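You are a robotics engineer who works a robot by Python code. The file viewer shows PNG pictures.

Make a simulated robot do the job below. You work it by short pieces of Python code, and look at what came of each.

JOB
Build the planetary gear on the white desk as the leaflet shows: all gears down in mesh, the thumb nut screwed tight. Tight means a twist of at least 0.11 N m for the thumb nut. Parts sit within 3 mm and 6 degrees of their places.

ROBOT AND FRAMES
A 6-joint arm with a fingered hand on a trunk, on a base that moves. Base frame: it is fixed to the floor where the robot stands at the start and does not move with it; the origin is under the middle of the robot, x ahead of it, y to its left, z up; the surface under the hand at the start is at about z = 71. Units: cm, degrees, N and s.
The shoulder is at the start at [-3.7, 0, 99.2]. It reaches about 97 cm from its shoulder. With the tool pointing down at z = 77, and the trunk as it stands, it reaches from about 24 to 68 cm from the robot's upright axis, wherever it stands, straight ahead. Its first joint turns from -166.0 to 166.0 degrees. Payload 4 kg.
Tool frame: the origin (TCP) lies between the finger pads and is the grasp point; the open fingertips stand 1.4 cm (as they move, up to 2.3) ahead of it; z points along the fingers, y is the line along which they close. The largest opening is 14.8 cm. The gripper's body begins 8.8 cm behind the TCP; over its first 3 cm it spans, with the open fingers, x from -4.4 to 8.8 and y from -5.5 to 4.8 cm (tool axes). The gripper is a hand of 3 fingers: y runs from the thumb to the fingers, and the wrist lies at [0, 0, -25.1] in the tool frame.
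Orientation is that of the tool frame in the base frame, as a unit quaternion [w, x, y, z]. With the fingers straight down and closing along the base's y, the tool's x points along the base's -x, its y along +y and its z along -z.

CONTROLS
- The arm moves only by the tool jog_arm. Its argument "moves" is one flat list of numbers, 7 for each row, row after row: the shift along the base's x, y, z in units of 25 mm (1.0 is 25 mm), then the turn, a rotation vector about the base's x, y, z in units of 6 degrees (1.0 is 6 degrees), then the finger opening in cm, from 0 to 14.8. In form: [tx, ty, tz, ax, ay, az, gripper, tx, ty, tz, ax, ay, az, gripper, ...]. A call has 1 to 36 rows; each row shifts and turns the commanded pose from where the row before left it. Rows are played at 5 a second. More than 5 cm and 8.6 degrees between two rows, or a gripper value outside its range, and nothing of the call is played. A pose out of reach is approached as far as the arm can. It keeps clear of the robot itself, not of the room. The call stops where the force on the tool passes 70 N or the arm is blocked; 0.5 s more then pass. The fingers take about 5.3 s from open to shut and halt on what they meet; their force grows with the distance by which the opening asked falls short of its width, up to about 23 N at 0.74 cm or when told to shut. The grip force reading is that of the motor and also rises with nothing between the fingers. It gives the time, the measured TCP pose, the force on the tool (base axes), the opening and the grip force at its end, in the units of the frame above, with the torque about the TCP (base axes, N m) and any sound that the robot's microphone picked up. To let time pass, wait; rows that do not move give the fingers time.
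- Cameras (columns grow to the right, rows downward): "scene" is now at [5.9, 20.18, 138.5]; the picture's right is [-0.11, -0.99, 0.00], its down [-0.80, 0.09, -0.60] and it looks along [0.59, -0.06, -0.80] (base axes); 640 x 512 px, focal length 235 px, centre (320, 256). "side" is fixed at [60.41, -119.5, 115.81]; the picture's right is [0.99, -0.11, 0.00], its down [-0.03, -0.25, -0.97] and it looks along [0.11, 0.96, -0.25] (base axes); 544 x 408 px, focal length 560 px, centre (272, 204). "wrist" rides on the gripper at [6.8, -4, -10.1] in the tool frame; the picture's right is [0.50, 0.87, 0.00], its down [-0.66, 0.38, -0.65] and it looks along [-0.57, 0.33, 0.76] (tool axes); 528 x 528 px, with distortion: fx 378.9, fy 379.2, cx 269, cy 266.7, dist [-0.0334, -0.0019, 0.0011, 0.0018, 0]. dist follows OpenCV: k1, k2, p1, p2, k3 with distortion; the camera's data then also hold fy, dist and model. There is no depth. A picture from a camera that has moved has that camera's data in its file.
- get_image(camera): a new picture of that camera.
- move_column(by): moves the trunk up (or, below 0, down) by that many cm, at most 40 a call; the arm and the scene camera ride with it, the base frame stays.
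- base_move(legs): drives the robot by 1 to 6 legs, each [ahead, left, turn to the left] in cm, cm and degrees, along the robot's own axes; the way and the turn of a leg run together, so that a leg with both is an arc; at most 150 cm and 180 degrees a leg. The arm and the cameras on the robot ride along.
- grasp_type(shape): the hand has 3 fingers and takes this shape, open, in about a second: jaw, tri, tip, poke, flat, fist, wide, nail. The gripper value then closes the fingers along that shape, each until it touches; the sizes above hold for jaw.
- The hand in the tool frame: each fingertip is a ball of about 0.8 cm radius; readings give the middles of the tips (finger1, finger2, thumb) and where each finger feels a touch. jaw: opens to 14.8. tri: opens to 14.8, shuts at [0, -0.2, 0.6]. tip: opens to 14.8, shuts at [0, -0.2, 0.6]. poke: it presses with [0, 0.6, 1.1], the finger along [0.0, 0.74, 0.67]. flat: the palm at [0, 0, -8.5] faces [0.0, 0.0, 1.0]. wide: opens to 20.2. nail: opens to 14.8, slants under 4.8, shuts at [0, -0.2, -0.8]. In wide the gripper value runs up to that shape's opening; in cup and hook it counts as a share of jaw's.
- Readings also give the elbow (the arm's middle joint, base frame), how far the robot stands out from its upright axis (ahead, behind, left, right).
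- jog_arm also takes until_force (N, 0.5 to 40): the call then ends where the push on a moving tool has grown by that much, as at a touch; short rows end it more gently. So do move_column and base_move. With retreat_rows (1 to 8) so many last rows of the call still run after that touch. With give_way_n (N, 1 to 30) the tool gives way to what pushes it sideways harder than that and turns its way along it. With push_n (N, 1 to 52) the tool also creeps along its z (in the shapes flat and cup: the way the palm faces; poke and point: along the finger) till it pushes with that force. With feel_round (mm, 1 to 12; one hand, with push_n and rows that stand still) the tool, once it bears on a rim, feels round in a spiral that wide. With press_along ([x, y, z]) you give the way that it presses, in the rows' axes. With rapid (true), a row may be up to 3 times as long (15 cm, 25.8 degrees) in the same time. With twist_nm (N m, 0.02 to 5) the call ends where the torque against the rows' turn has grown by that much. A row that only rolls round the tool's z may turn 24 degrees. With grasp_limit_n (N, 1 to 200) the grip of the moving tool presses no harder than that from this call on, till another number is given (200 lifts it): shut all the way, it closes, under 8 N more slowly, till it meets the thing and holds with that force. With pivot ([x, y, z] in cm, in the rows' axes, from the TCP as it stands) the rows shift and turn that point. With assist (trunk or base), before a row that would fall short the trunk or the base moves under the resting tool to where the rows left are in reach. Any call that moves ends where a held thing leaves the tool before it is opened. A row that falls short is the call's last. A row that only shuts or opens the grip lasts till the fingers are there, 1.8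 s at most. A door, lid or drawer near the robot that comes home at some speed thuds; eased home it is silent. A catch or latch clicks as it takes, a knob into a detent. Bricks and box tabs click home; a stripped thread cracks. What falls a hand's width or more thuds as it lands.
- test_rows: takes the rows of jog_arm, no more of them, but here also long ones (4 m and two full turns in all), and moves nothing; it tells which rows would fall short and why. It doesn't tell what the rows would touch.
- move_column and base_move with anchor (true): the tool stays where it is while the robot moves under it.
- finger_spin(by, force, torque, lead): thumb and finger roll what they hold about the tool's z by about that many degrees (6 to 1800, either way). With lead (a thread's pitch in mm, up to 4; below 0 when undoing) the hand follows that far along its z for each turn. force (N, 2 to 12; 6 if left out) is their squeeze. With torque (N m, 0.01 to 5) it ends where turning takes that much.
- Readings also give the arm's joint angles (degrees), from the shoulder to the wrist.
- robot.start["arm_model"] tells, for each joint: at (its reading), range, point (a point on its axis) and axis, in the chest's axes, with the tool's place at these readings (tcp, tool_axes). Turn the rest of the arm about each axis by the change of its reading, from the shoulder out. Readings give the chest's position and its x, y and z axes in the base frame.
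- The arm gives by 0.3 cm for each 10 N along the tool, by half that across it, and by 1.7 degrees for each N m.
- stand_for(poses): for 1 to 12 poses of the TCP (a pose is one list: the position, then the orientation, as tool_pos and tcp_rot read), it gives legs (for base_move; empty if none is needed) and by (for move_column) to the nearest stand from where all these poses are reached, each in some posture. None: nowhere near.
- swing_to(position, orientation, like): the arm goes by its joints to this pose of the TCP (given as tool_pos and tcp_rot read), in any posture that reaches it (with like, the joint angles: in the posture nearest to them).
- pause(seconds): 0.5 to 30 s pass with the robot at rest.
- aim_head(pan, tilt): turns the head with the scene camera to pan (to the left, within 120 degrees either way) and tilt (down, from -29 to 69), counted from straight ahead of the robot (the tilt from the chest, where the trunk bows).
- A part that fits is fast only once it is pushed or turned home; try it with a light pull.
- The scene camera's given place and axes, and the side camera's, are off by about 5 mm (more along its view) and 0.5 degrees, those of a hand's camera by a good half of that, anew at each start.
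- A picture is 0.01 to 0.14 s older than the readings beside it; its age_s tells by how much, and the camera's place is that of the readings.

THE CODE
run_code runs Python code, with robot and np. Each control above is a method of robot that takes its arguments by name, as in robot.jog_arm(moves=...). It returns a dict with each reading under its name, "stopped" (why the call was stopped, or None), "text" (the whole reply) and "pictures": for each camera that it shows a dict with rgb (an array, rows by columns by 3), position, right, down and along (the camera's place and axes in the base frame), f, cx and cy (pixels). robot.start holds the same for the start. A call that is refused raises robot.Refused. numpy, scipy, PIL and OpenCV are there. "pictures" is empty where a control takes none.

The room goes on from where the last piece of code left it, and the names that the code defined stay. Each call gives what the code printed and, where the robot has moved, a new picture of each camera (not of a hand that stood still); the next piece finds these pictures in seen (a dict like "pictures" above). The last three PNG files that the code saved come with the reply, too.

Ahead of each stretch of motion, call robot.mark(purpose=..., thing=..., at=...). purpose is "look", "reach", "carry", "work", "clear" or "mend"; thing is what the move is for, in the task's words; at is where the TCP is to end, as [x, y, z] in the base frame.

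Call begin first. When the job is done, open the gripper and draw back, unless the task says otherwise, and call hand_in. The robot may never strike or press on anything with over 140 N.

Request:
begin()

```text
The code runs in /workdir/runs/start0.
clock: 0.0
tool_pos: [32.85, 31.41, 104.55]
tcp_rot: [0.0, 0.001, 1.0, 0.0]
wrist_force: [0.7, 0.3, -0.3]
wrist_torque: [0.02, 0.0, -0.02]
finger_gap: 14.79
grip_force: 0.0
shape: jaw
fingertips: [[7.14, 4.05, 0.54], [-7.12, 4.09, 0.64], [0.0, -8.2, 0.65]]
joint angles: [-46.6, 7.3, 0.0, 88.3, -8.6, 76.5, -42.0]
elbow: [9.45, 6.31, 134.27]
trunk travel left (down, up): [-14.1, 17.5]
robot x, y, heading: [0.19, -0.14, -0.1]
stands out: [41.1, 31.6, 36.9, 26.0]
chest position: [-6.61, 0.02, 99.8]
chest axes: [[0.98, 0.0, -0.1992], [0.0, 1.0, 0.0], [0.1992, 0.0, 0.98]]
head pan, tilt: [-6.2, 53.4]
at 0 s; pictures: scene, wrist, side
```

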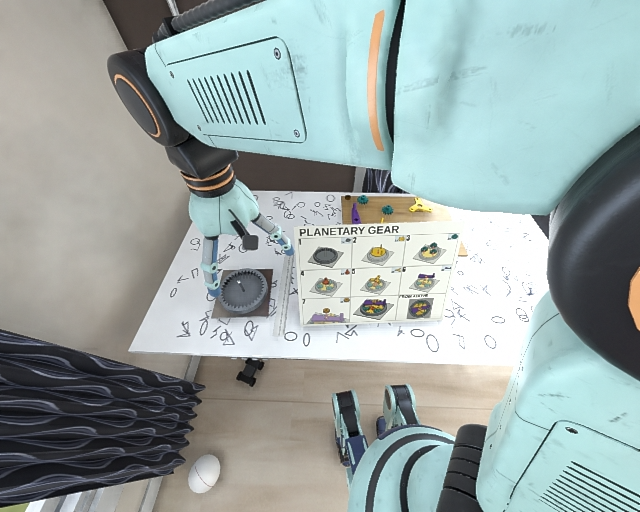

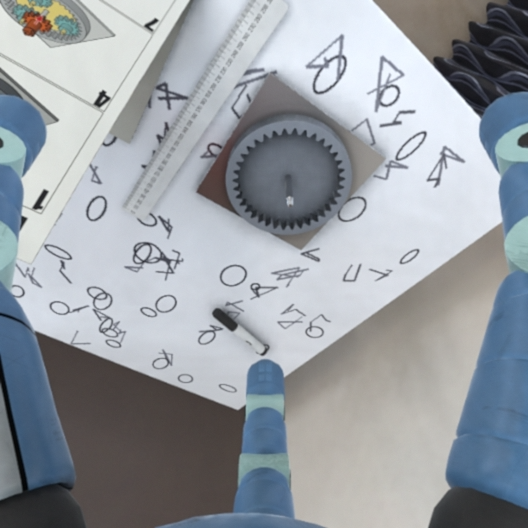

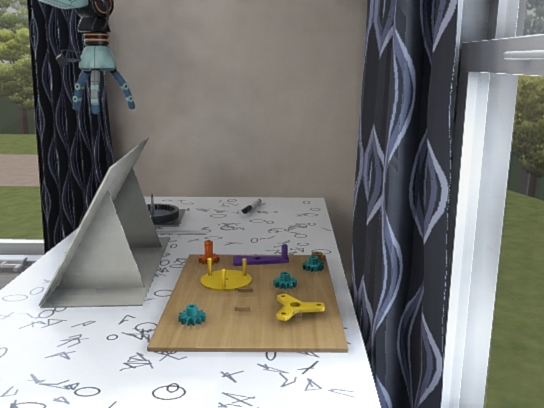

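```python
from PIL import Image
import cv2, json
st=robot.start
print({k:v for k,v in st.items() if k not in('pictures','text')})
P=st['pictures']
for k,p in P.items():
    print(k,{a:b for a,b in p.items() if a!='rgb'})
def crop(p,box,s,name):
    im=Image.fromarray(p['rgb'] if isinstance(p,dict) else p).crop(box)
    im=im.resize((int(im.width*s),int(im.height*s)),Image.LANCZOS); im.save(name)
crop(P['scene'],(285,185,475,340),6,'a.png')
crop(P['side'],(130,180,370,370),5,'b.png')
```

```text
{'stopped': None, 'clock': 0.0, 'tool_pos': [32.85, 31.41, 104.55], 'tcp_rot': [0.0, 0.001, 1.0, 0.0], 'wrist_force': [0.7, 0.3, -0.3], 'wrist_torque': [0.02, 0.0, -0.02], 'finger_gap': 14.79, 'grip_force': 0.0, 'shape': 'jaw', 'fingertips': [[7.14, 4.05, 0.54], [-7.12, 4.09, 0.64], [0.0, -8.2, 0.65]], 'joint angles': [-46.6, 7.3, 0.0, 88.3, -8.6, 76.5, -42.0], 'elbow': [9.45, 6.31, 134.27], 'trunk travel left (down, up)': [-14.1, 17.5], 'robot x, y, heading': [0.19, -0.14, -0.1], 'stands out': [41.1, 31.6, 36.9, 26.0], 'chest position': [-6.61, 0.02, 99.8], 'chest axes': [[0.98, 0.0, -0.1992], [0.0, 1.0, 0.0], [0.1992, 0.0, 0.98]], 'head pan, tilt': [-6.2, 53.4], 'arm_model': {'at': [-46.55, 7.31, 0.0, 88.34, -8.56, 76.53, -42.02], 'range': [[-164.0, 164.0], [-84.0, 118.0], [0.0, 0.0], [2.0, 147.0], [-164.0, 164.0], [-115.0, 115.0], [-172.0, 172.0]], 'point': [[3.0, 0.0, -16.75], [3.0, 0.0, 0.0], [3.98, 1.04, 11.14], [8.87, 6.2, 36.65], [16.69, 14.46, 39.35], [32.78, 31.44, 37.03], [34.17, 31.44, 30.17]], 'axis': [[0.0, 0.0, -1.0], [-0.726, 0.6877, 0.0], [0.0, 0.0, 0.0], [-0.726, 0.6877, 0.0], [0.6843, 0.7225, -0.0985], [-0.728, 0.6694, -0.1482], [0.1994, -0.0001, -0.9799]], 'slides': [False, False, False, False, False, False, False], 'tcp': [37.77, 31.44, 12.47], 'tool_axes': [[-0.9799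, 0.0, -0.1994], [0.0, 1.0, -0.0001], [0.1994, -0.0001, -0.9799]]}}
scene {'position': array([  5.9 ,  20.18, 138.5 ]), 'right': array([-0.1085, -0.9941,  0.    ]), 'down': array([-0.7977,  0.0871, -0.5967]), 'along': array([ 0.5932, -0.0647, -0.8024]), 'f': 234.6, 'cx': 320.0, 'cy': 256.0, 'age_s': 0.132}
wrist {'position': array([ 25.97,  27.57, 114.64]), 'right': array([-5.002e-01,  8.659e-01, -6.000e-04]), 'down': array([0.6552, 0.3789, 0.6536]), 'along': array([ 0.5661,  0.3266, -0.7569]), 'f': 378.9, 'cx': 269.0, 'cy': 266.7, 'fy': 379.2, 'dist': array([-0.0334, -0.0019,  0.0011,  0.0018,  0.    ]), 'model': 'radial', 'age_s': 0.109}
side {'position': array([  60.41, -119.5 ,  115.81]), 'right': array([ 0.9939, -0.1105,  0.    ]), 'down': array([-0.0275, -0.2471, -0.9686]), 'along': array([ 0.1071,  0.9627, -0.2486]), 'f': 560.5, 'cx': 272.0, 'cy': 204.0, 'age_s': 0.111}
at 0 s; pictures: a.png, b.png
```

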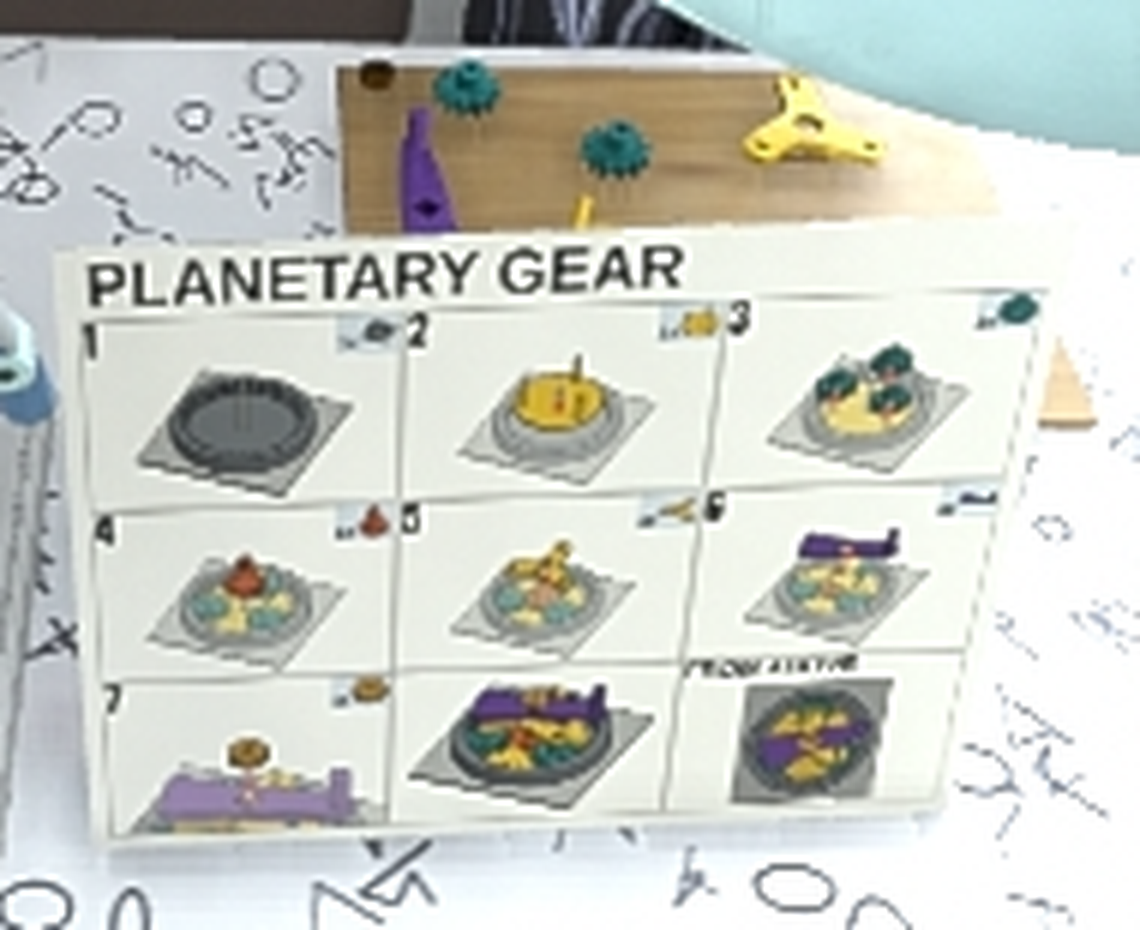

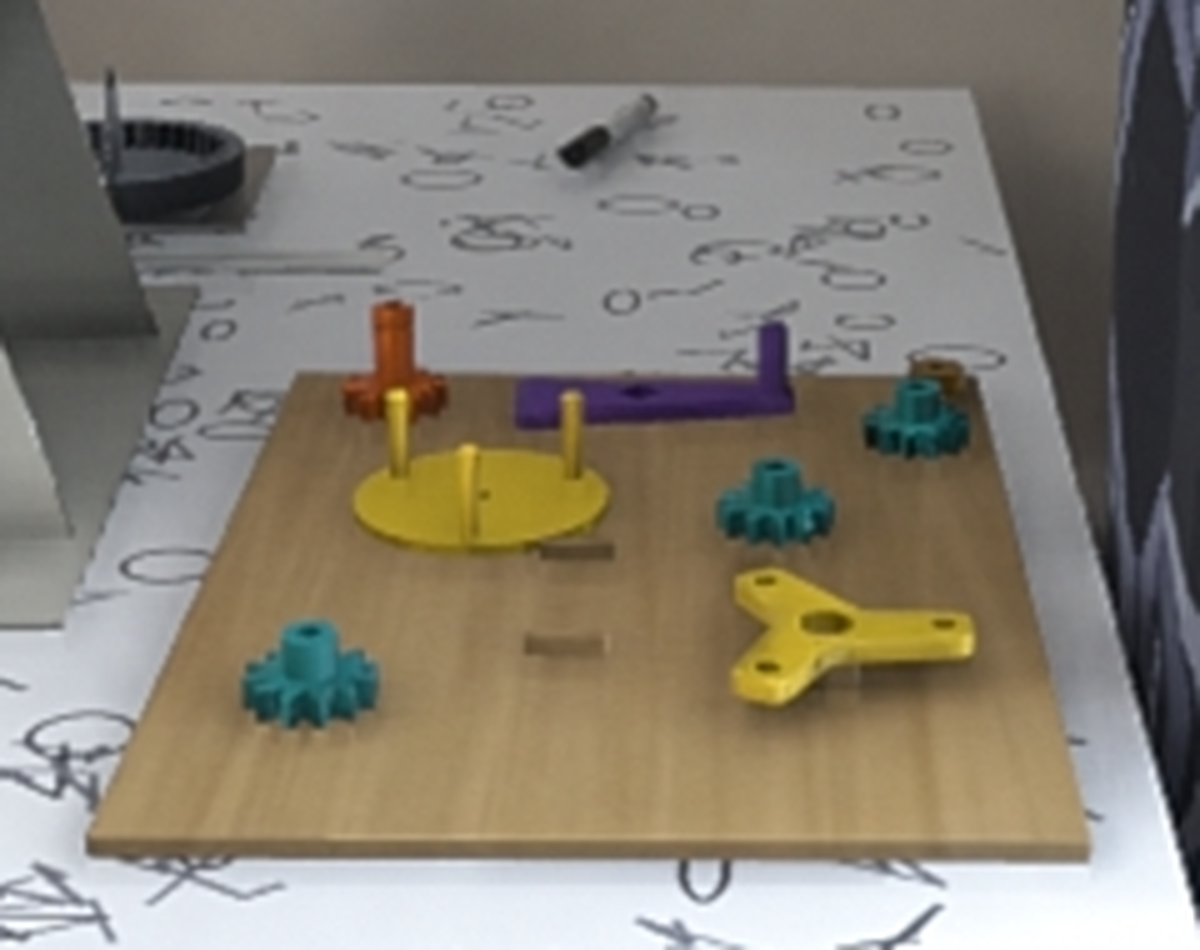

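```python
from scipy.spatial.transform import Rotation as Rot
from scipy.optimize import least_squares
np.set_printoptions(precision=3,suppress=True,linewidth=160)
def K(p): return np.array([[p['f'],0,p['cx']],[0,p.get('fy',p['f']),p['cy']],[0,0,1.]])
def D(p): return np.array(p.get('dist',np.zeros(5)),float)
def Rc(p): return np.array([p['right'],p['down'],p['along']],float)
def ray(p,uv):
    uv=np.array(uv,float).reshape(-1,1,2)
    n=cv2.undistortPoints(uv,K(p),D(p)).reshape(-1,2)
    d=np.c_[n,np.ones(len(n))]@Rc(p)
    return d/np.linalg.norm(d,axis=1)[:,None]
def onz(p,uv,z):
    d=ray(p,uv); o=np.array(p['position'])
    r=o+d*((z-o[2])/d[:,2])[:,None]
    return r[0] if len(r)==1 else r
def proj(p,X):
    X=np.array(X,float).reshape(-1,3)
    c=(X-p['position'])@Rc(p).T
    x=c[:,0]/c[:,2]; y=c[:,1]/c[:,2]
    k1,k2,p1,p2,k3=D(p); r2=x*x+y*y
    g=1+k1*r2+k2*r2*r2+k3*r2**3
    xd=x*g+2*p1*x*y+p2*(r2+2*x*x); yd=y*g+p1*(r2+2*y*y)+2*p2*x*y
    r=np.c_[xd*p['f']+p['cx'],yd*p.get('fy',p['f'])+p['cy']]
    return r[0] if len(r)==1 else r
def tri(obs):
    A=np.zeros((3,3));b=np.zeros(3)
    for p,uv in obs:
        d=ray(p,uv)[0]; M=np.eye(3)-np.outer(d,d); A+=M; b+=M@p['position']
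    X=np.linalg.solve(A,b)
    return X,[np.round(proj(p,X)-uv,1) for p,uv in obs]
def avg(cam,n=8):
    ims=[]
    for i in range(n):
        r=robot.get_image(camera=cam); p=r['pictures'][cam]; ims.append(p['rgb'].astype(float))
    q=dict(p); q['rgb']=np.clip(np.mean(ims,0)+.5,0,255).astype(np.uint8); return q
r=robot.get_image(camera='side'); print({k:v for k,v in r.items() if k!='pictures'})
S0=avg('scene');D0=avg('side');W0=avg('wrist')
print(robot.get_image(camera='side').get('clock'))
sc=lambda u,v:(285+u/6-.5,185+v/6-.5)
sd=lambda u,v:(130+u/5-.5,180+v/5-.5)
print('planet A',tri([(S0,sc(468,65)),(D0,sd(918,385))]))
print('planet B',tri([(S0,sc(620,127)),(D0,sd(776,466))]))
print('nut',tri([(S0,sc(376,70)),(D0,sd(936,365))]))
print('spider',tri([(S0,sc(810,122)),(D0,sd(826,622))]))
print('crank',tri([(S0,sc(428,208)),(D0,sd(637,391))]))
print('board corner',tri([(S0,sc(337,67)),(D0,sd(977,378))]))
print('board corner',tri([(S0,sc(1097,422)),(D0,sd(88,838))]))
print('leaflet TL',tri([(S0,sc(54,250)),(D0,(148,138))]))
print('shaft top',tri([(S0,(239,282)),(W0,(290,202)),(D0,sd(110,70))]))
for n,uv in dict(sun=(394,400),carrier=(483,495),planetC=(310,690)).items(): print(n,onz(D0,sd(*uv),72.5))
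for uv in [(129,350),(520,364),(215,190),(545,215)]: print(onz(S0,uv,71))
for uv in [(325,197),(378,407),(42,305),(140,305),(168,238)]: print(onz(D0,uv,71))
crop(S0,(285,185,475,340),6,'a.png')
crop(D0,(0,100,400,408),3,'b.png')
crop(W0,(180,60,400,260),5,'c.png')
```

```text
{'stopped': None, 'text': 'taken', 'taken': ''}
None
planet A (array([82.196, -6.08 , 74.72 ]), [array([0.1, 0.7]), array([ 0.9, -1. ])])
planet B (array([ 74.822, -14.847,  74.692]), [array([0.2, 0.7]), array([ 1. , -1.1])])
nut (array([84.108, -0.033, 73.384]), [array([0.1, 0.5]), array([ 0.6, -0.7])])
spider (array([ 74.798, -28.267,  73.95 ]), [array([0.1, 0.6]), array([ 1., -1.])])
crank (array([70.355, -1.066, 73.068]), [array([0.1, 0.6]), array([ 0.8, -0.8])])
board corner (array([86.533,  2.261, 71.87 ]), [array([0.1, 0.5]), array([ 0.6, -0.8])])
board corner (array([ 49.803, -37.328,  71.82 ]), [array([0.3, 0.5]), array([ 1.2, -0.6])])
leaflet TL (array([45.42 , 22.17 , 97.332]), [array([0.4, 1.6]), array([ 1.1, -1.1])])
shaft top (array([43.387, 40.191, 78.708]), [array([-0.6, -0.4]), array([-0.4, -2.3]), array([ 0.3, -0.1])])
sun [59.332  0.029 72.5  ]
carrier [ 62.941 -11.736  72.5  ]
planetC [ 56.396 -29.077  72.5  ]
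[29.356 70.703 71.   ]
[ 14.265 -34.472  71.   ]
[98.042 58.021 71.   ]
[ 66.674 -79.732  71.   ]
[98.574 61.507 71.   ]
[ 81.724 -55.783  71.   ]
[ 28.037 -17.464  71.   ]
[ 46.439 -19.51   71.   ]
[48.895 21.658 71.   ]
at 0 s; pictures: a.png, b.png, c.png
```

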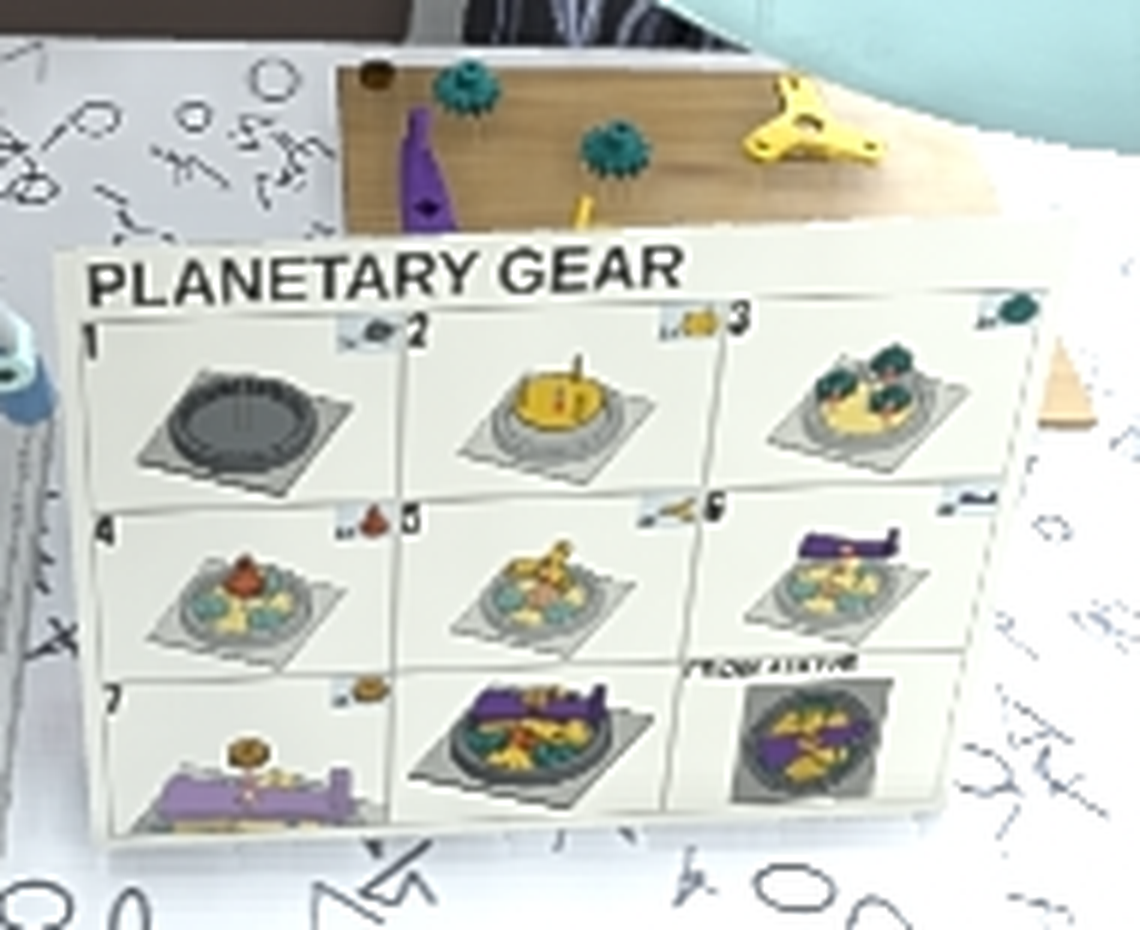

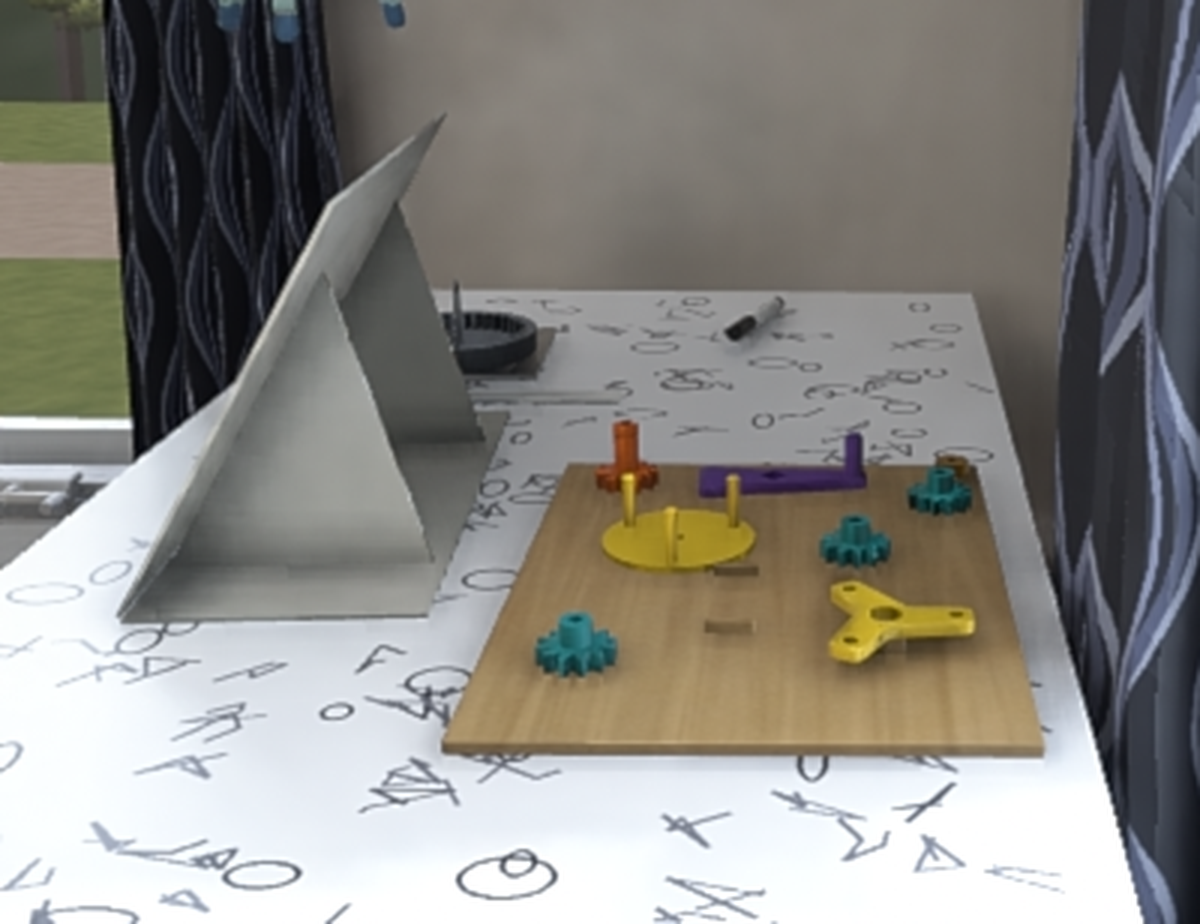

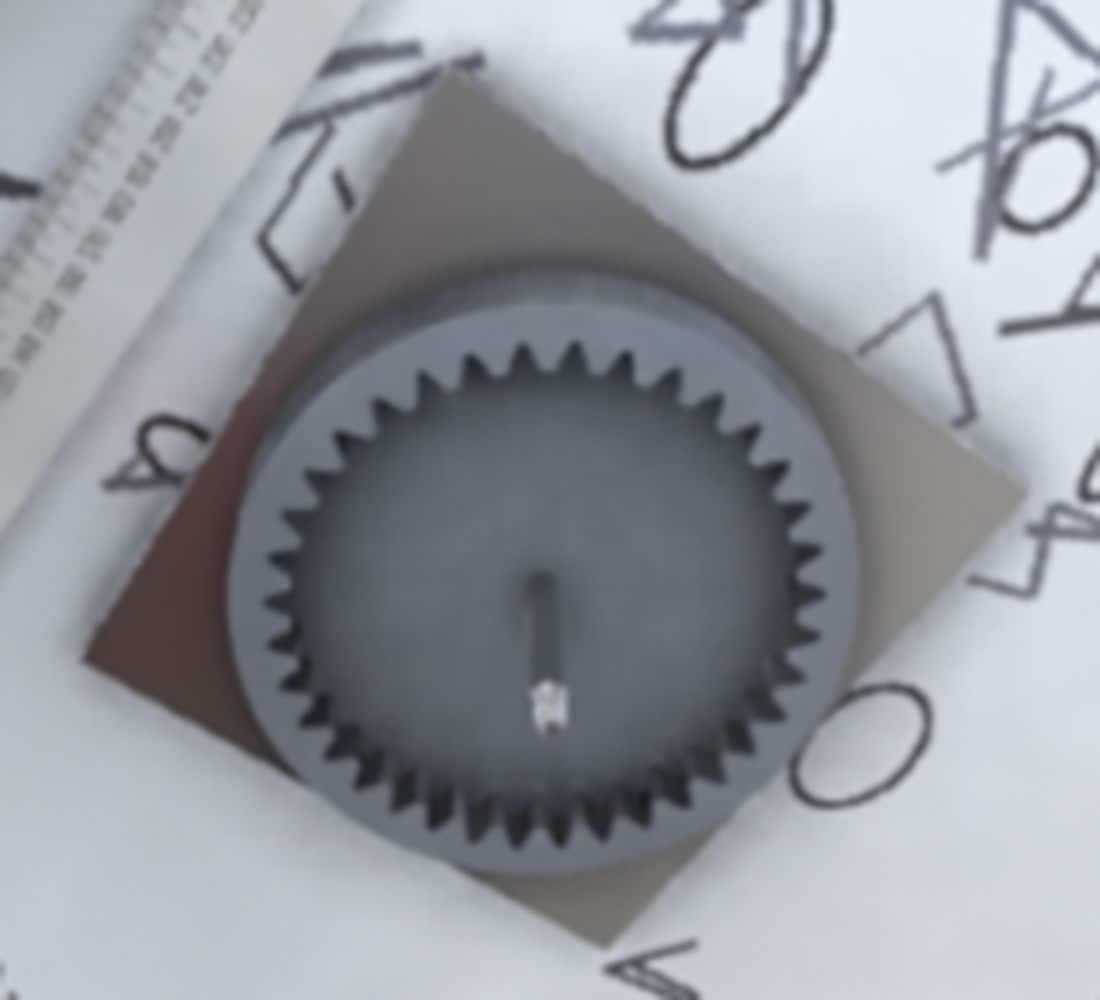

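```python
def qdown(yaw):
    R=Rot.from_euler('z',yaw,degrees=True)*Rot.from_quat([0,1,0,0])
    x,y,z,w=R.as_quat(); return [w,x,y,z]
pts=dict(A=(82.2,-6.1,74.5),B=(74.8,-14.8,74.5),nut=(84.1,0,73.5),spider=(74.8,-28.3,74),crank=(70.4,-1,73.5),sun=(59.3,0,76),carrier=(62.9,-11.7,75),C=(56.4,-29,74.5),ring=(43.4,40.2,74),ringup=(43.4,40.2,85))
r=robot.stand_for(poses=[list(p)+qdown(0) for p in pts.values()]); print(r)
for k,p in pts.items():
    r=robot.stand_for(poses=[list(p)+qdown(0)]); print(k,r['text'])
print('leaflet TR',tri([(S0,sc(1082,210)),(D0,(109,168.5))]))
crop(S0,(280,330,640,512),3,'a.png')
```

```text
{'stopped': None, 'text': 'legs: None\nby: None', 'legs': None, 'by': None, 'pictures': {}}
A legs: None
by: None
B legs: [[15.0, 7.5, 0.0]]
by: 10.0
nut legs: None
by: None
spider legs: [[37.5, -82.5, 0.0]]
by: 10.0
crank legs: [[15.0, 7.5, 0.0]]
by: 10.0
sun legs: [[7.5, 0.0, 0.0]]
by: 0.0
carrier legs: [[15.0, 7.5, 0.0]]
by: 10.0
C legs: [[7.5, -7.5, 0.0]]
by: 0.0
ring legs: [[7.5, 0.0, 0.0]]
by: 0.0
ringup legs: [[7.5, 0.0, 0.0]]
by: 0.0
leaflet TR (array([ 42.945, -19.672,  97.53 ]), [array([0.6, 1.5]), array([ 1.9, -1.3])])
at 0 s; pictures: scene, wrist, side, a.png
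```

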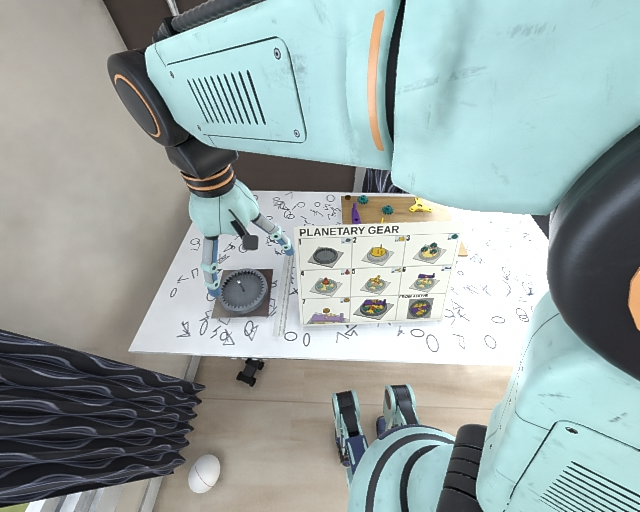

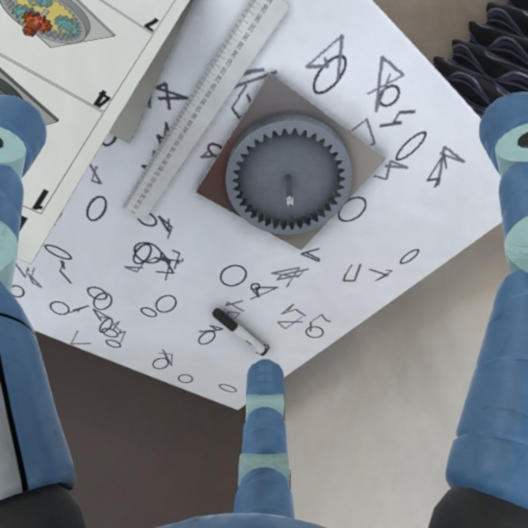

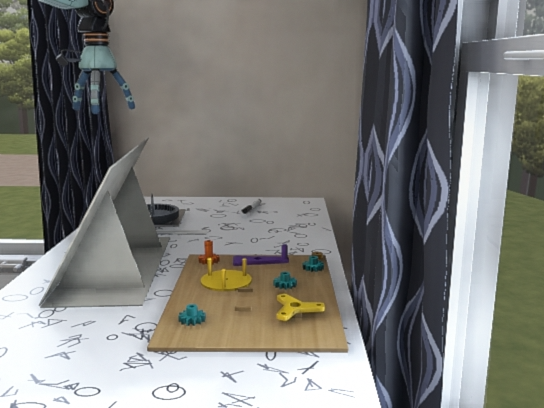

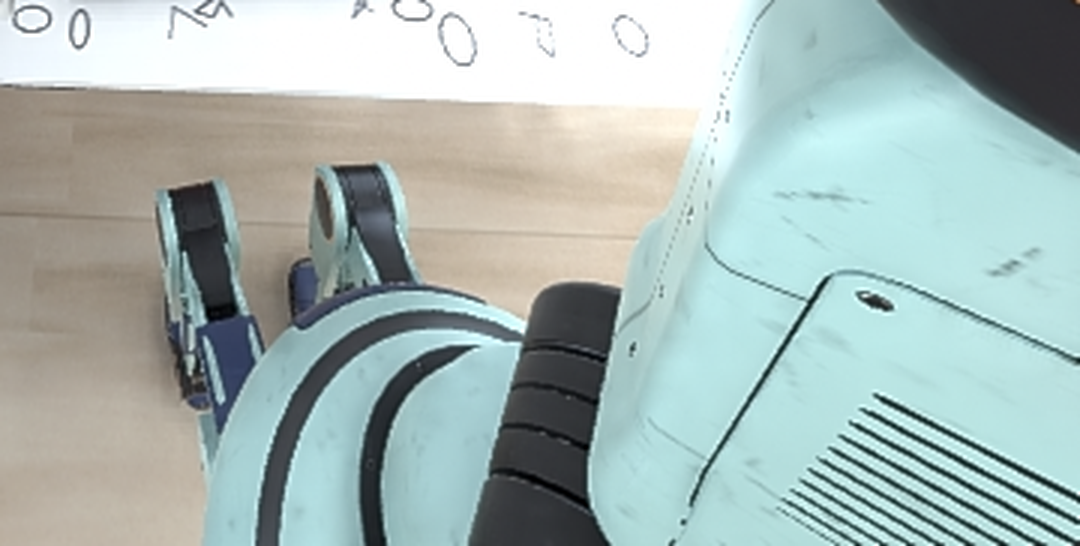

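```python
cur=np.array(st['tool_pos'])
def rows_to(p,rv=(0,0,0),g=14.8,fr=cur):
    return list((np.array(p)-fr)/2.5)+list(np.array(rv)/6.)+[g]
for k,p in pts.items():
    r=robot.test_rows(moves=rows_to(p)); print(k,'|',r['text'])
print()
for x in (72,74,76,78,80,82):
    print(x,robot.stand_for(poses=[[x,0,74]+qdown(0)])['text'].replace('\n',' '))
```

```text
A | would fall short: row 1 (row 1: the arm is stretched; short by 19.7 cm and 0.0 degrees; no clear posture reaches the last pose from here; it does with the base 20.0 cm ahead and 0.0 to the left; with assist the robot looks for a place from which the rows are in reach)
fingertips at the last pose, as now bent (base frame): [[75.1, -2.0, 73.9], [89.3, -2.0, 73.9], [82.2, -14.3, 73.9]]
B | would fall short: row 1 (row 1: the arm is stretched; short by 10.9 cm and 0.0 degrees; no clear posture reaches the last pose from here; it does with the base 20.0 cm ahead and 0.0 to the left; with assist the robot looks for a place from which the rows are in reach)
fingertips at the last pose, as now bent (base frame): [[67.7, -10.7, 73.9], [81.9, -10.7, 73.9], [74.8, -23.0, 73.9]]
nut | would fall short: row 1 (row 1: the arm is stretched; short by 22.1 cm and 0.0 degrees; no clear posture reaches the last pose from here; it does with the base 30.0 cm ahead and 0.0 to the left; with assist the robot looks for a place from which the rows are in reach)
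fingertips at the last pose, as now bent (base frame): [[77.0, 4.1, 72.9], [91.2, 4.1, 72.9], [84.1, -8.2, 72.9]]
spider | would fall short: row 1 (row 1: the arm is stretched; short by 15.4 cm and 0.0 degrees; no clear posture reaches the last pose from here; it does with the base 20.0 cm ahead and 0.0 to the left; with assist the robot looks for a place from which the rows are in reach)
fingertips at the last pose, as now bent (base frame): [[67.7, -24.2, 73.4], [81.9, -24.2, 73.4], [74.8, -36.5, 73.4]]
crank | would fall short: row 1 (row 1: the arm is stretched; short by 2.5 cm and 0.0 degrees; no clear posture reaches the last pose from here; it does with the base 10.0 cm ahead and 0.0 to the left; it does with the tool turned by [21.0, -21.0, 0.0] degrees about the base axes; with assist the robot looks for a place from which the rows are in reach)
fingertips at the last pose, as now bent (base frame): [[63.3, 3.1, 72.9], [77.5, 3.1, 72.9], [70.4, -9.2, 72.9]]
sun | every row is in reach
fingertips at the last pose, as now bent (base frame): [[52.2, 4.1, 75.4], [66.4, 4.1, 75.4], [59.3, -8.2, 75.4]]
carrier | every row is in reach
fingertips at the last pose, as now bent (base frame): [[55.8, -7.6, 74.4], [70.0, -7.6, 74.4], [62.9, -19.9, 74.4]]
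C | every row is in reach
fingertips at the last pose, as now bent (base frame): [[49.3, -24.9, 73.9], [63.5, -24.9, 73.9], [56.4, -37.2, 73.9]]
ring | every row is in reach
fingertips at the last pose, as now bent (base frame): [[36.3, 44.3, 73.4], [50.5, 44.3, 73.4], [43.4, 32.0, 73.4]]
ringup | every row is in reach
fingertips at the last pose, as now bent (base frame): [[36.3, 44.3, 84.4], [50.5, 44.3, 84.4], [43.4, 32.0, 84.4]]

72 legs: [[15.0, 7.5, 0.0]] by: 10.0
74 legs: [[15.0, 7.5, 0.0]] by: 10.0
76 legs: [[15.0, 7.5, 0.0]] by: 10.0
78 legs: [[15.0, 7.5, 0.0]] by: 10.0
80 legs: None by: None
82 legs: None by: None
at 0 s; pictures: scene, wrist, side
```

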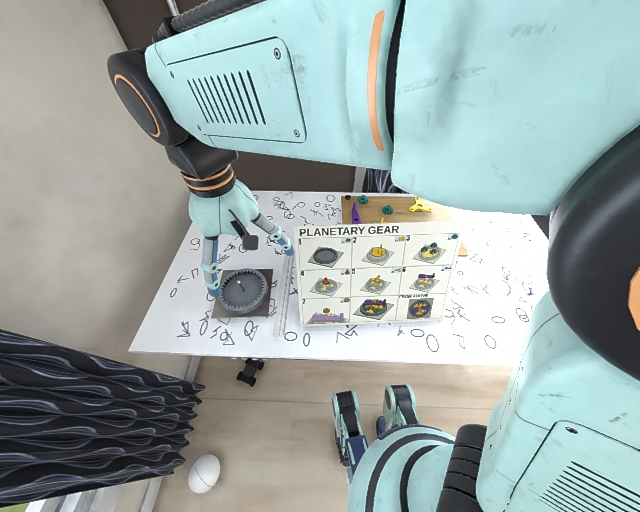

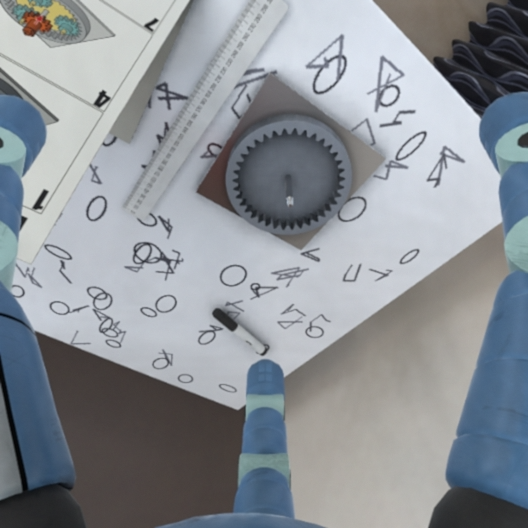

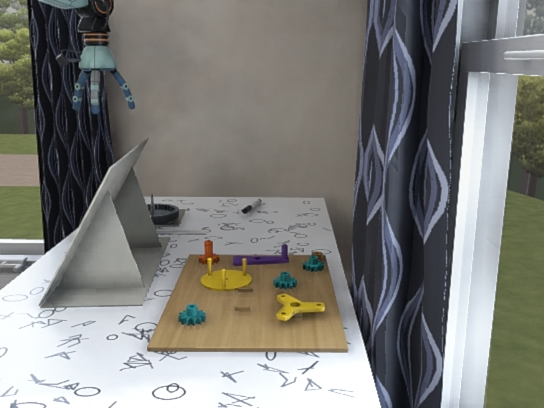

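```python
import time
t=time.time()
for y in (-28,-15,0,10,20,30,40):
    for x in (70,74,78,82,86):
        print((x,y),robot.stand_for(poses=[[x,y,74]+qdown(0)])['text'].replace('\n',' '),end=' ; ')
    print()
print(time.time()-t)
def q_of(R):
    x,y,z,w=R.as_quat(); return [w,x,y,z]
def R_of(q): return Rot.from_quat([q[1],q[2],q[3],q[0]])
def Rd(yaw=0,tilt=0,az=0):
    # tool down, turned by yaw about the vertical, then leaned so that the fingers point outward along azimuth az
    ax=np.array([np.sin(np.radians(az)),-np.cos(np.radians(az)),0])
    return Rot.from_rotvec(ax*np.radians(tilt))*Rot.from_euler('z',yaw,degrees=True)*Rot.from_quat([0,1,0,0])
for tl in (5,10,15,20):
    for k in ('A','nut','spider'):
        print(tl,k,robot.stand_for(poses=[list(pts[k])+q_of(Rd(0,tl,-10))])['text'].replace('\n',' '))
```

```text
(70, -28) legs: [[7.5, -22.5, 0.0]] by: 0.0 ; (74, -28) legs: [[37.5, -82.5, 0.0]] by: 10.0 ; (78, -28) legs: None by: None ; (82, -28) legs: None by: None ; (86, -28) legs: None by: None ; 
(70, -15) legs: [[15.0, 7.5, 0.0]] by: 10.0 ; (74, -15) legs: [[15.0, 7.5, 0.0]] by: 10.0 ; (78, -15) legs: None by: None ; (82, -15) legs: None by: None ; (86, -15) legs: None by: None ; 
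(70, 0) legs: [[15.0, 7.5, 0.0]] by: 10.0 ; (74, 0) legs: [[15.0, 7.5, 0.0]] by: 10.0 ; (78, 0) legs: [[15.0, 7.5, 0.0]] by: 10.0 ; (82, 0) legs: None by: None ; (86, 0) legs: None by: None ; 
(70, 10) legs: [[15.0, 7.5, 0.0]] by: 10.0 ; (74, 10) legs: [[15.0, 7.5, 0.0]] by: 10.0 ; (78, 10) legs: [[15.0, 7.5, 0.0]] by: 10.0 ; (82, 10) legs: None by: None ; (86, 10) legs: None by: None ; 
(70, 20) legs: [[15.0, 22.5, 0.0]] by: 0.0 ; (74, 20) legs: [[15.0, 22.5, 0.0]] by: 0.0 ; (78, 20) legs: [[15.0, 22.5, 0.0]] by: 0.0 ; (82, 20) legs: None by: None ; (86, 20) legs: None by: None ; 
(70, 30) legs: [[15.0, 22.5, 0.0]] by: 0.0 ; (74, 30) legs: [[15.0, 22.5, 0.0]] by: 0.0 ; (78, 30) legs: [[15.0, 22.5, 0.0]] by: 0.0 ; (82, 30) legs: None by: None ; (86, 30) legs: None by: None ; 
(70, 40) legs: [[15.0, 22.5, 0.0]] by: 0.0 ; (74, 40) legs: [[15.0, 22.5, 0.0]] by: 0.0 ; (78, 40) legs: [[15.0, 22.5, 0.0], [0.0, 0.0, -15.0]] by: 0.0 ; (82, 40) legs: None by: None ; (86, 40) legs: None by: None ; 
11.418843984603882
5 A legs: None by: None
5 nut legs: None by: None
5 spider legs: [[7.5, -30.0, 0.0], [0.0, 0.0, -15.0]] by: 0.0
10 A legs: [[15.0, 7.5, 0.0]] by: 10.0
10 nut legs: None by: None
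10 spider legs: [[7.5, -22.5, 0.0]] by: 0.0
15 A legs: [[15.0, 7.5, 0.0]] by: 10.0
15 nut legs: [[15.0, 7.5, 0.0]] by: 10.0
15 spider legs: [[7.5, -22.5, 0.0]] by: 0.0
20 A legs: [[15.0, 7.5, 0.0]] by: 10.0
20 nut legs: [[15.0, 7.5, 0.0]] by: 10.0
20 spider legs: [[7.5, -22.5, 0.0]] by: 0.0
at 0 s; pictures: scene, wrist, side
```

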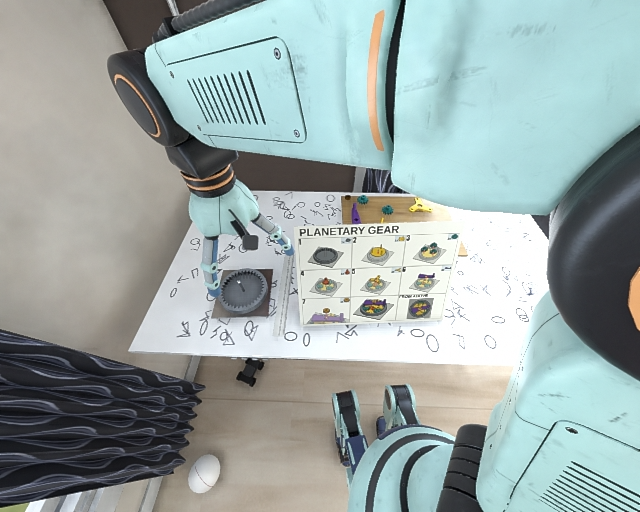

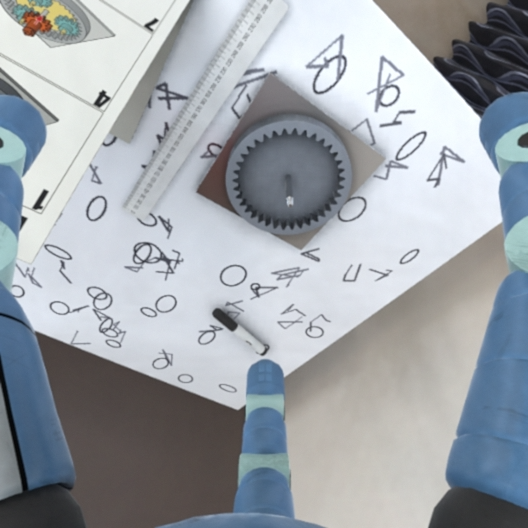

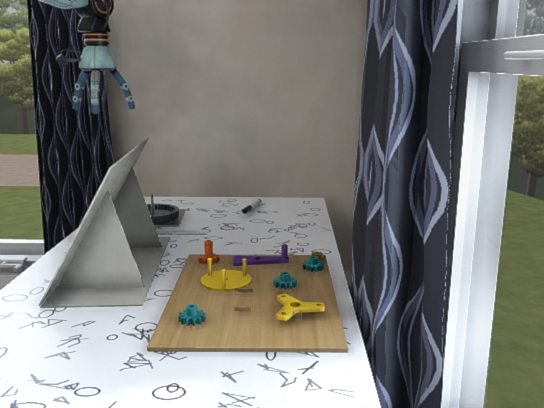

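```python
t=time.time()
for z in (74,84,92,110):
    for x in (66,67,68,69,70,72):
        r=robot.test_rows(moves=rows_to((x,0,z))); print((x,z),'|',r['text'].split('\n')[0].replace('would fall short: row 1 (row 1: ','').replace('with assist the robot looks for a place from which the rows are in reach','')[:260])
print(time.time()-t)
print('car',onz(S0,(250,372),3),'ball',onz(S0,(204,473),8))
for z in (30,40,50): print('knees',z,onz(S0,(345,392),z),onz(S0,(398,386),z))
```

```text
(66, 74) | every row is in reach
(67, 74) | every row is in reach
(68, 74) | every row is in reach
(69, 74) | every row is in reach
(70, 74) | the arm is stretched; short by 1.9 cm and 0.0 degrees; no clear posture reaches the last pose from here; it does with the base 10.0 cm ahead and 0.0 to the left; it does with the tool turned by [0.0, -15.0, 0.0] degrees about the base axes; )
(72, 74) | the arm is stretched; short by 4.9 cm and 0.0 degrees; no clear posture reaches the last pose from here; it does with the base 10.0 cm ahead and 0.0 to the left; it does with the tool turned by [0.0, -30.0, 0.0] degrees about the base axes; )
(66, 84) | every row is in reach
(67, 84) | every row is in reach
(68, 84) | every row is in reach
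(69, 84) | the arm is stretched; short by 1.3 cm and 0.0 degrees; the last pose is in reach with the trunk moved by 10.0 cm; )
(70, 84) | the arm is stretched; short by 2.9 cm and 0.0 degrees; the last pose is in reach with the trunk moved by 15.0 cm; )
(72, 84) | the arm is stretched; short by 6.0 cm and 0.0 degrees; no clear posture reaches the last pose from here; it does with the base 10.0 cm ahead and 0.0 to the left; it does with the tool turned by [0.0, -30.0, 0.0] degrees about the base axes; )
(66, 92) | every row is in reach
(67, 92) | the arm is stretched; short by 0.7 cm and 0.0 degrees; the last pose is in reach with the trunk moved by 5.0 cm; )
(68, 92) | the arm is stretched; short by 2.3 cm and 0.0 degrees; the last pose is in reach with the trunk moved by 10.0 cm; )
(69, 92) | the arm is stretched; short by 3.8 cm and 0.0 degrees; the last pose is in reach with the trunk moved by 15.0 cm; )
(70, 92) | the arm is stretched; short by 5.2 cm and 0.0 degrees; the last pose is in reach with the trunk moved by 15.0 cm; )
(72, 92) | the arm is stretched; short by 8.2 cm and 0.0 degrees; no clear posture reaches the last pose from here; it does with the base 10.0 cm ahead and 0.0 to the left and the trunk moved by 15.0; it does with the tool turned by [0.0, -30.0, 0.0] degrees about the ba
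(66, 110) | joint 5 at its end (1 is at the shoulder); short by 9.0 cm and 0.0 degrees; the last pose is in reach with the trunk moved by 15.0 cm; )
(67, 110) | joint 5 at its end (1 is at the shoulder); short by 10.2 cm and 0.0 degrees; the last pose is in reach with the trunk moved by 15.0 cm; )
(68, 110) | the arm is stretched; short by 11.4 cm and 0.0 degrees; no clear posture reaches the last pose from here; it does with the base 10.0 cm ahead and 0.0 to the left and the trunk moved by 15.0; )
(69, 110) | the arm is stretched; short by 12.6 cm and 0.0 degrees; no clear posture reaches the last pose from here; it does with the base 10.0 cm ahead and 0.0 to the left and the trunk moved by 15.0; )
(70, 110) | the arm is stretched; short by 13.8 cm and 0.0 degrees; no clear posture reaches the last pose from here; it does with the base 10.0 cm ahead and 0.0 to the left and the trunk moved by 15.0; )
(72, 110) | the arm is stretched; short by 16.2 cm and 0.0 degrees; no clear posture reaches the last pose from here; it does with the base 10.0 cm ahead and 0.0 to the left and the trunk moved by 15.0; )
3.2174642086029053
car [34.439 54.132  3.   ] ball [-2.869 69.072  8.   ]
knees 30 [17.163  8.828 30.   ] [ 16.921 -13.044  30.   ]
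knees 40 [16.125  9.874 40.   ] [15.905 -9.982 40.   ]
knees 50 [15.087 10.921 50.   ] [14.89 -6.92 50.  ]
at 0 s; pictures: scene, wrist, side
```

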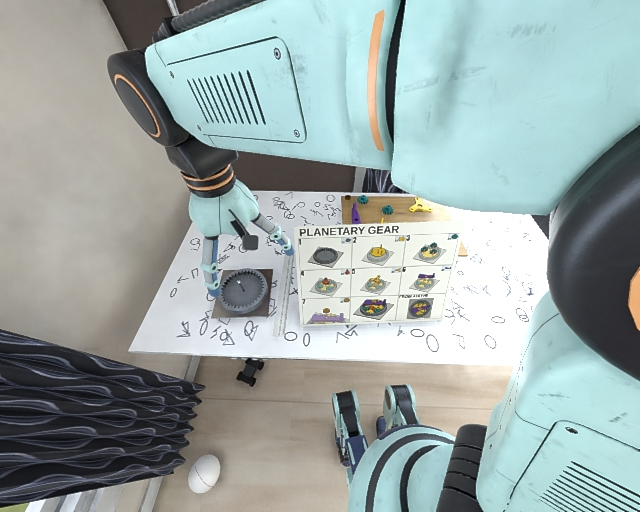

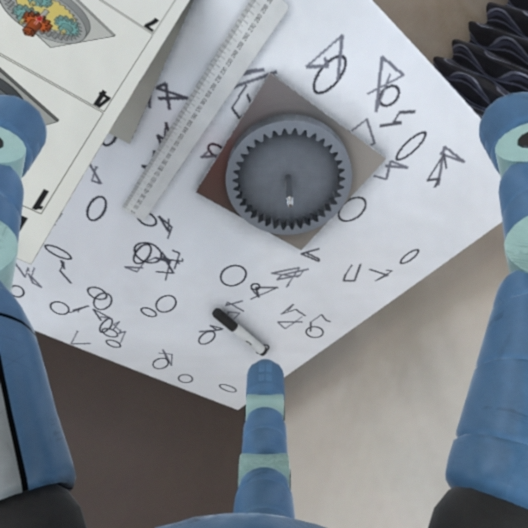

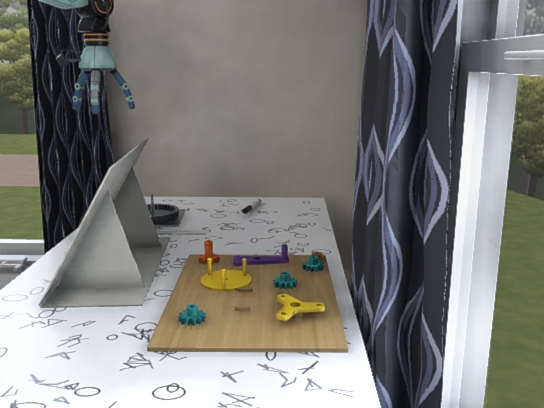

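```python
LOG=[]
def show(r,keys=('stopped','clock','tool_pos','tcp_rot','wrist_force','wrist_torque','finger_gap','grip_force')):
    print(r['text'])
VIEWS=[]
def keep(name,r,n=4,cams=('wrist','scene','side')):
    v=dict(name=name,r={k:x for k,x in r.items() if k!='pictures'})
    for c in cams: v[c]=avg(c,n)
    VIEWS.append(v); return v
VIEWS.append(dict(name='start',r={k:x for k,x in st.items() if k!='pictures'},wrist=W0,scene=S0,side=D0))
robot.mark(purpose='reach',thing='yellow carrier with three pins',at=[62.9,-11.7,75.5])
r=robot.move_column(by=16,anchor=True); show(r)
v=keep('up',r)
for x in (74,76,78,80,82,84):
    print(x,robot.stand_for(poses=[[x,0,74]+qdown(0)])['text'].replace('\n',' '))
for p in ((70,-15),(74,-15),(76,-15),(70,-28),(74,-28),(82,20),(84,30)):
    print(p,robot.stand_for(poses=[[*p,80]+qdown(0)])['text'].replace('\n',' '))
```

```text
clock: 3.0
tool_pos: [32.71, 31.4, 104.47]
tcp_rot: [0.0, 0.001, 1.0, 0.0]
wrist_force: [0.2, -0.2, -0.3]
wrist_torque: [-0.01, -0.07, 0.01]
finger_gap: 14.79
grip_force: 0.1
shape: jaw
fingertips: [[7.14, 4.05, 0.54], [-7.12, 4.09, 0.64], [0.0, -8.2, 0.65]]
joint angles: [-43.9, 17.7, 0.0, 107.7, -5.1, 50.7, -43.0]
elbow: [12.94, 10.4, 148.9]
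trunk travel left (down, up): [-30.1, 1.5]
robot x, y, heading: [0.18, -0.14, -0.1]
stands out: [41.0, 26.0, 37.4, 26.0]
chest position: [-4.49, -0.03, 115.45]
chest axes: [[0.995, 0.0, -0.0995], [0.0, 1.0, 0.0], [0.0995, 0.0, 0.995]]
head pan, tilt: [-6.2, 53.4]
74 legs: [[15.0, 0.0, 0.0]] by: 0.0
76 legs: [[15.0, 0.0, 0.0]] by: 0.0
78 legs: [[15.0, 0.0, 0.0]] by: 0.0
80 legs: [[15.0, 0.0, 0.0]] by: 0.0
82 legs: None by: None
84 legs: None by: None
(70, -15) legs: [[15.0, 0.0, 0.0]] by: 0.0
(74, -15) legs: [[15.0, 0.0, 0.0]] by: 0.0
(76, -15) legs: [[15.0, 0.0, 0.0]] by: 0.0
(70, -28) legs: [[15.0, 0.0, 0.0]] by: 0.0
(74, -28) legs: [[15.0, 0.0, 0.0]] by: 0.0
(82, 20) legs: None by: None
(84, 30) legs: None by: None
at 3 s; pictures: scene, wrist, side
```

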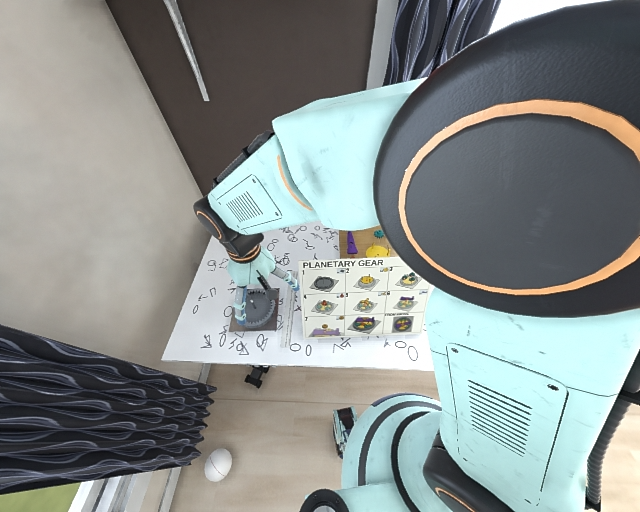

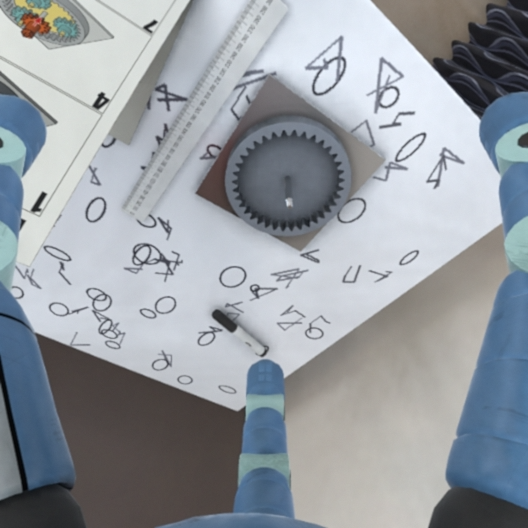

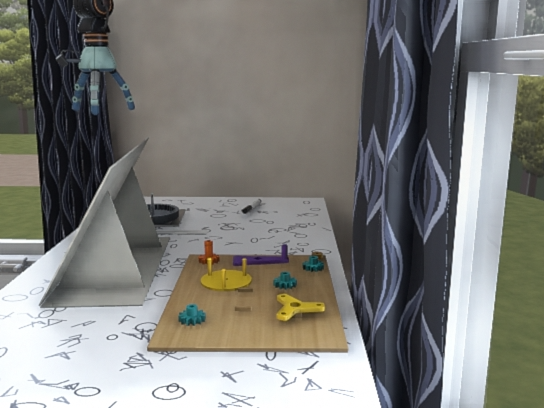

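```python
for p in ((80,-7.5),(80,-15),(80,-22.5),(80,-30),(74.8,-28.3),(77,-28.3),(86,37.5),(86,45),(72,-45),(72,-52),(72,-60),(72,-67)):
    print(p,robot.stand_for(poses=[[*p,74]+qdown(0)])['text'].replace('\n',' '))
S1=v['scene']
for uv in [(162,359),(300,365),(430,371)]: print(onz(S1,uv,71))
for uv in [(129,350),(300,358.5),(510,365)]: print(onz(S0,uv,71))
print(S1['position'])
```

```text
(80, -7.5) legs: None by: None
(80, -15) legs: None by: None
(80, -22.5) legs: None by: None
(80, -30) legs: None by: None
(74.8, -28.3) legs: None by: None
(77, -28.3) legs: None by: None
(86, 37.5) legs: None by: None
(86, 45) legs: None by: None
(72, -45) legs: [[37.5, -82.5, 0.0], [0.0, 0.0, 15.0]] by: 0.0
(72, -52) legs: [[30.0, -82.5, 0.0], [0.0, 0.0, 15.0]] by: 0.0
(72, -60) legs: [[30.0, -90.0, 0.0]] by: 0.0
(72, -67) legs: [[30.0, -90.0, 0.0]] by: 0.0
[29.323 70.643 71.   ]
[22.454 24.858 71.   ]
[ 16.061 -17.058  71.   ]
[29.356 70.703 71.   ]
[22.022 23.869 71.   ]
[ 14.322 -31.671  71.   ]
[  4.47  20.18 154.52]
at 3 s; pictures: scene, wrist, side
```

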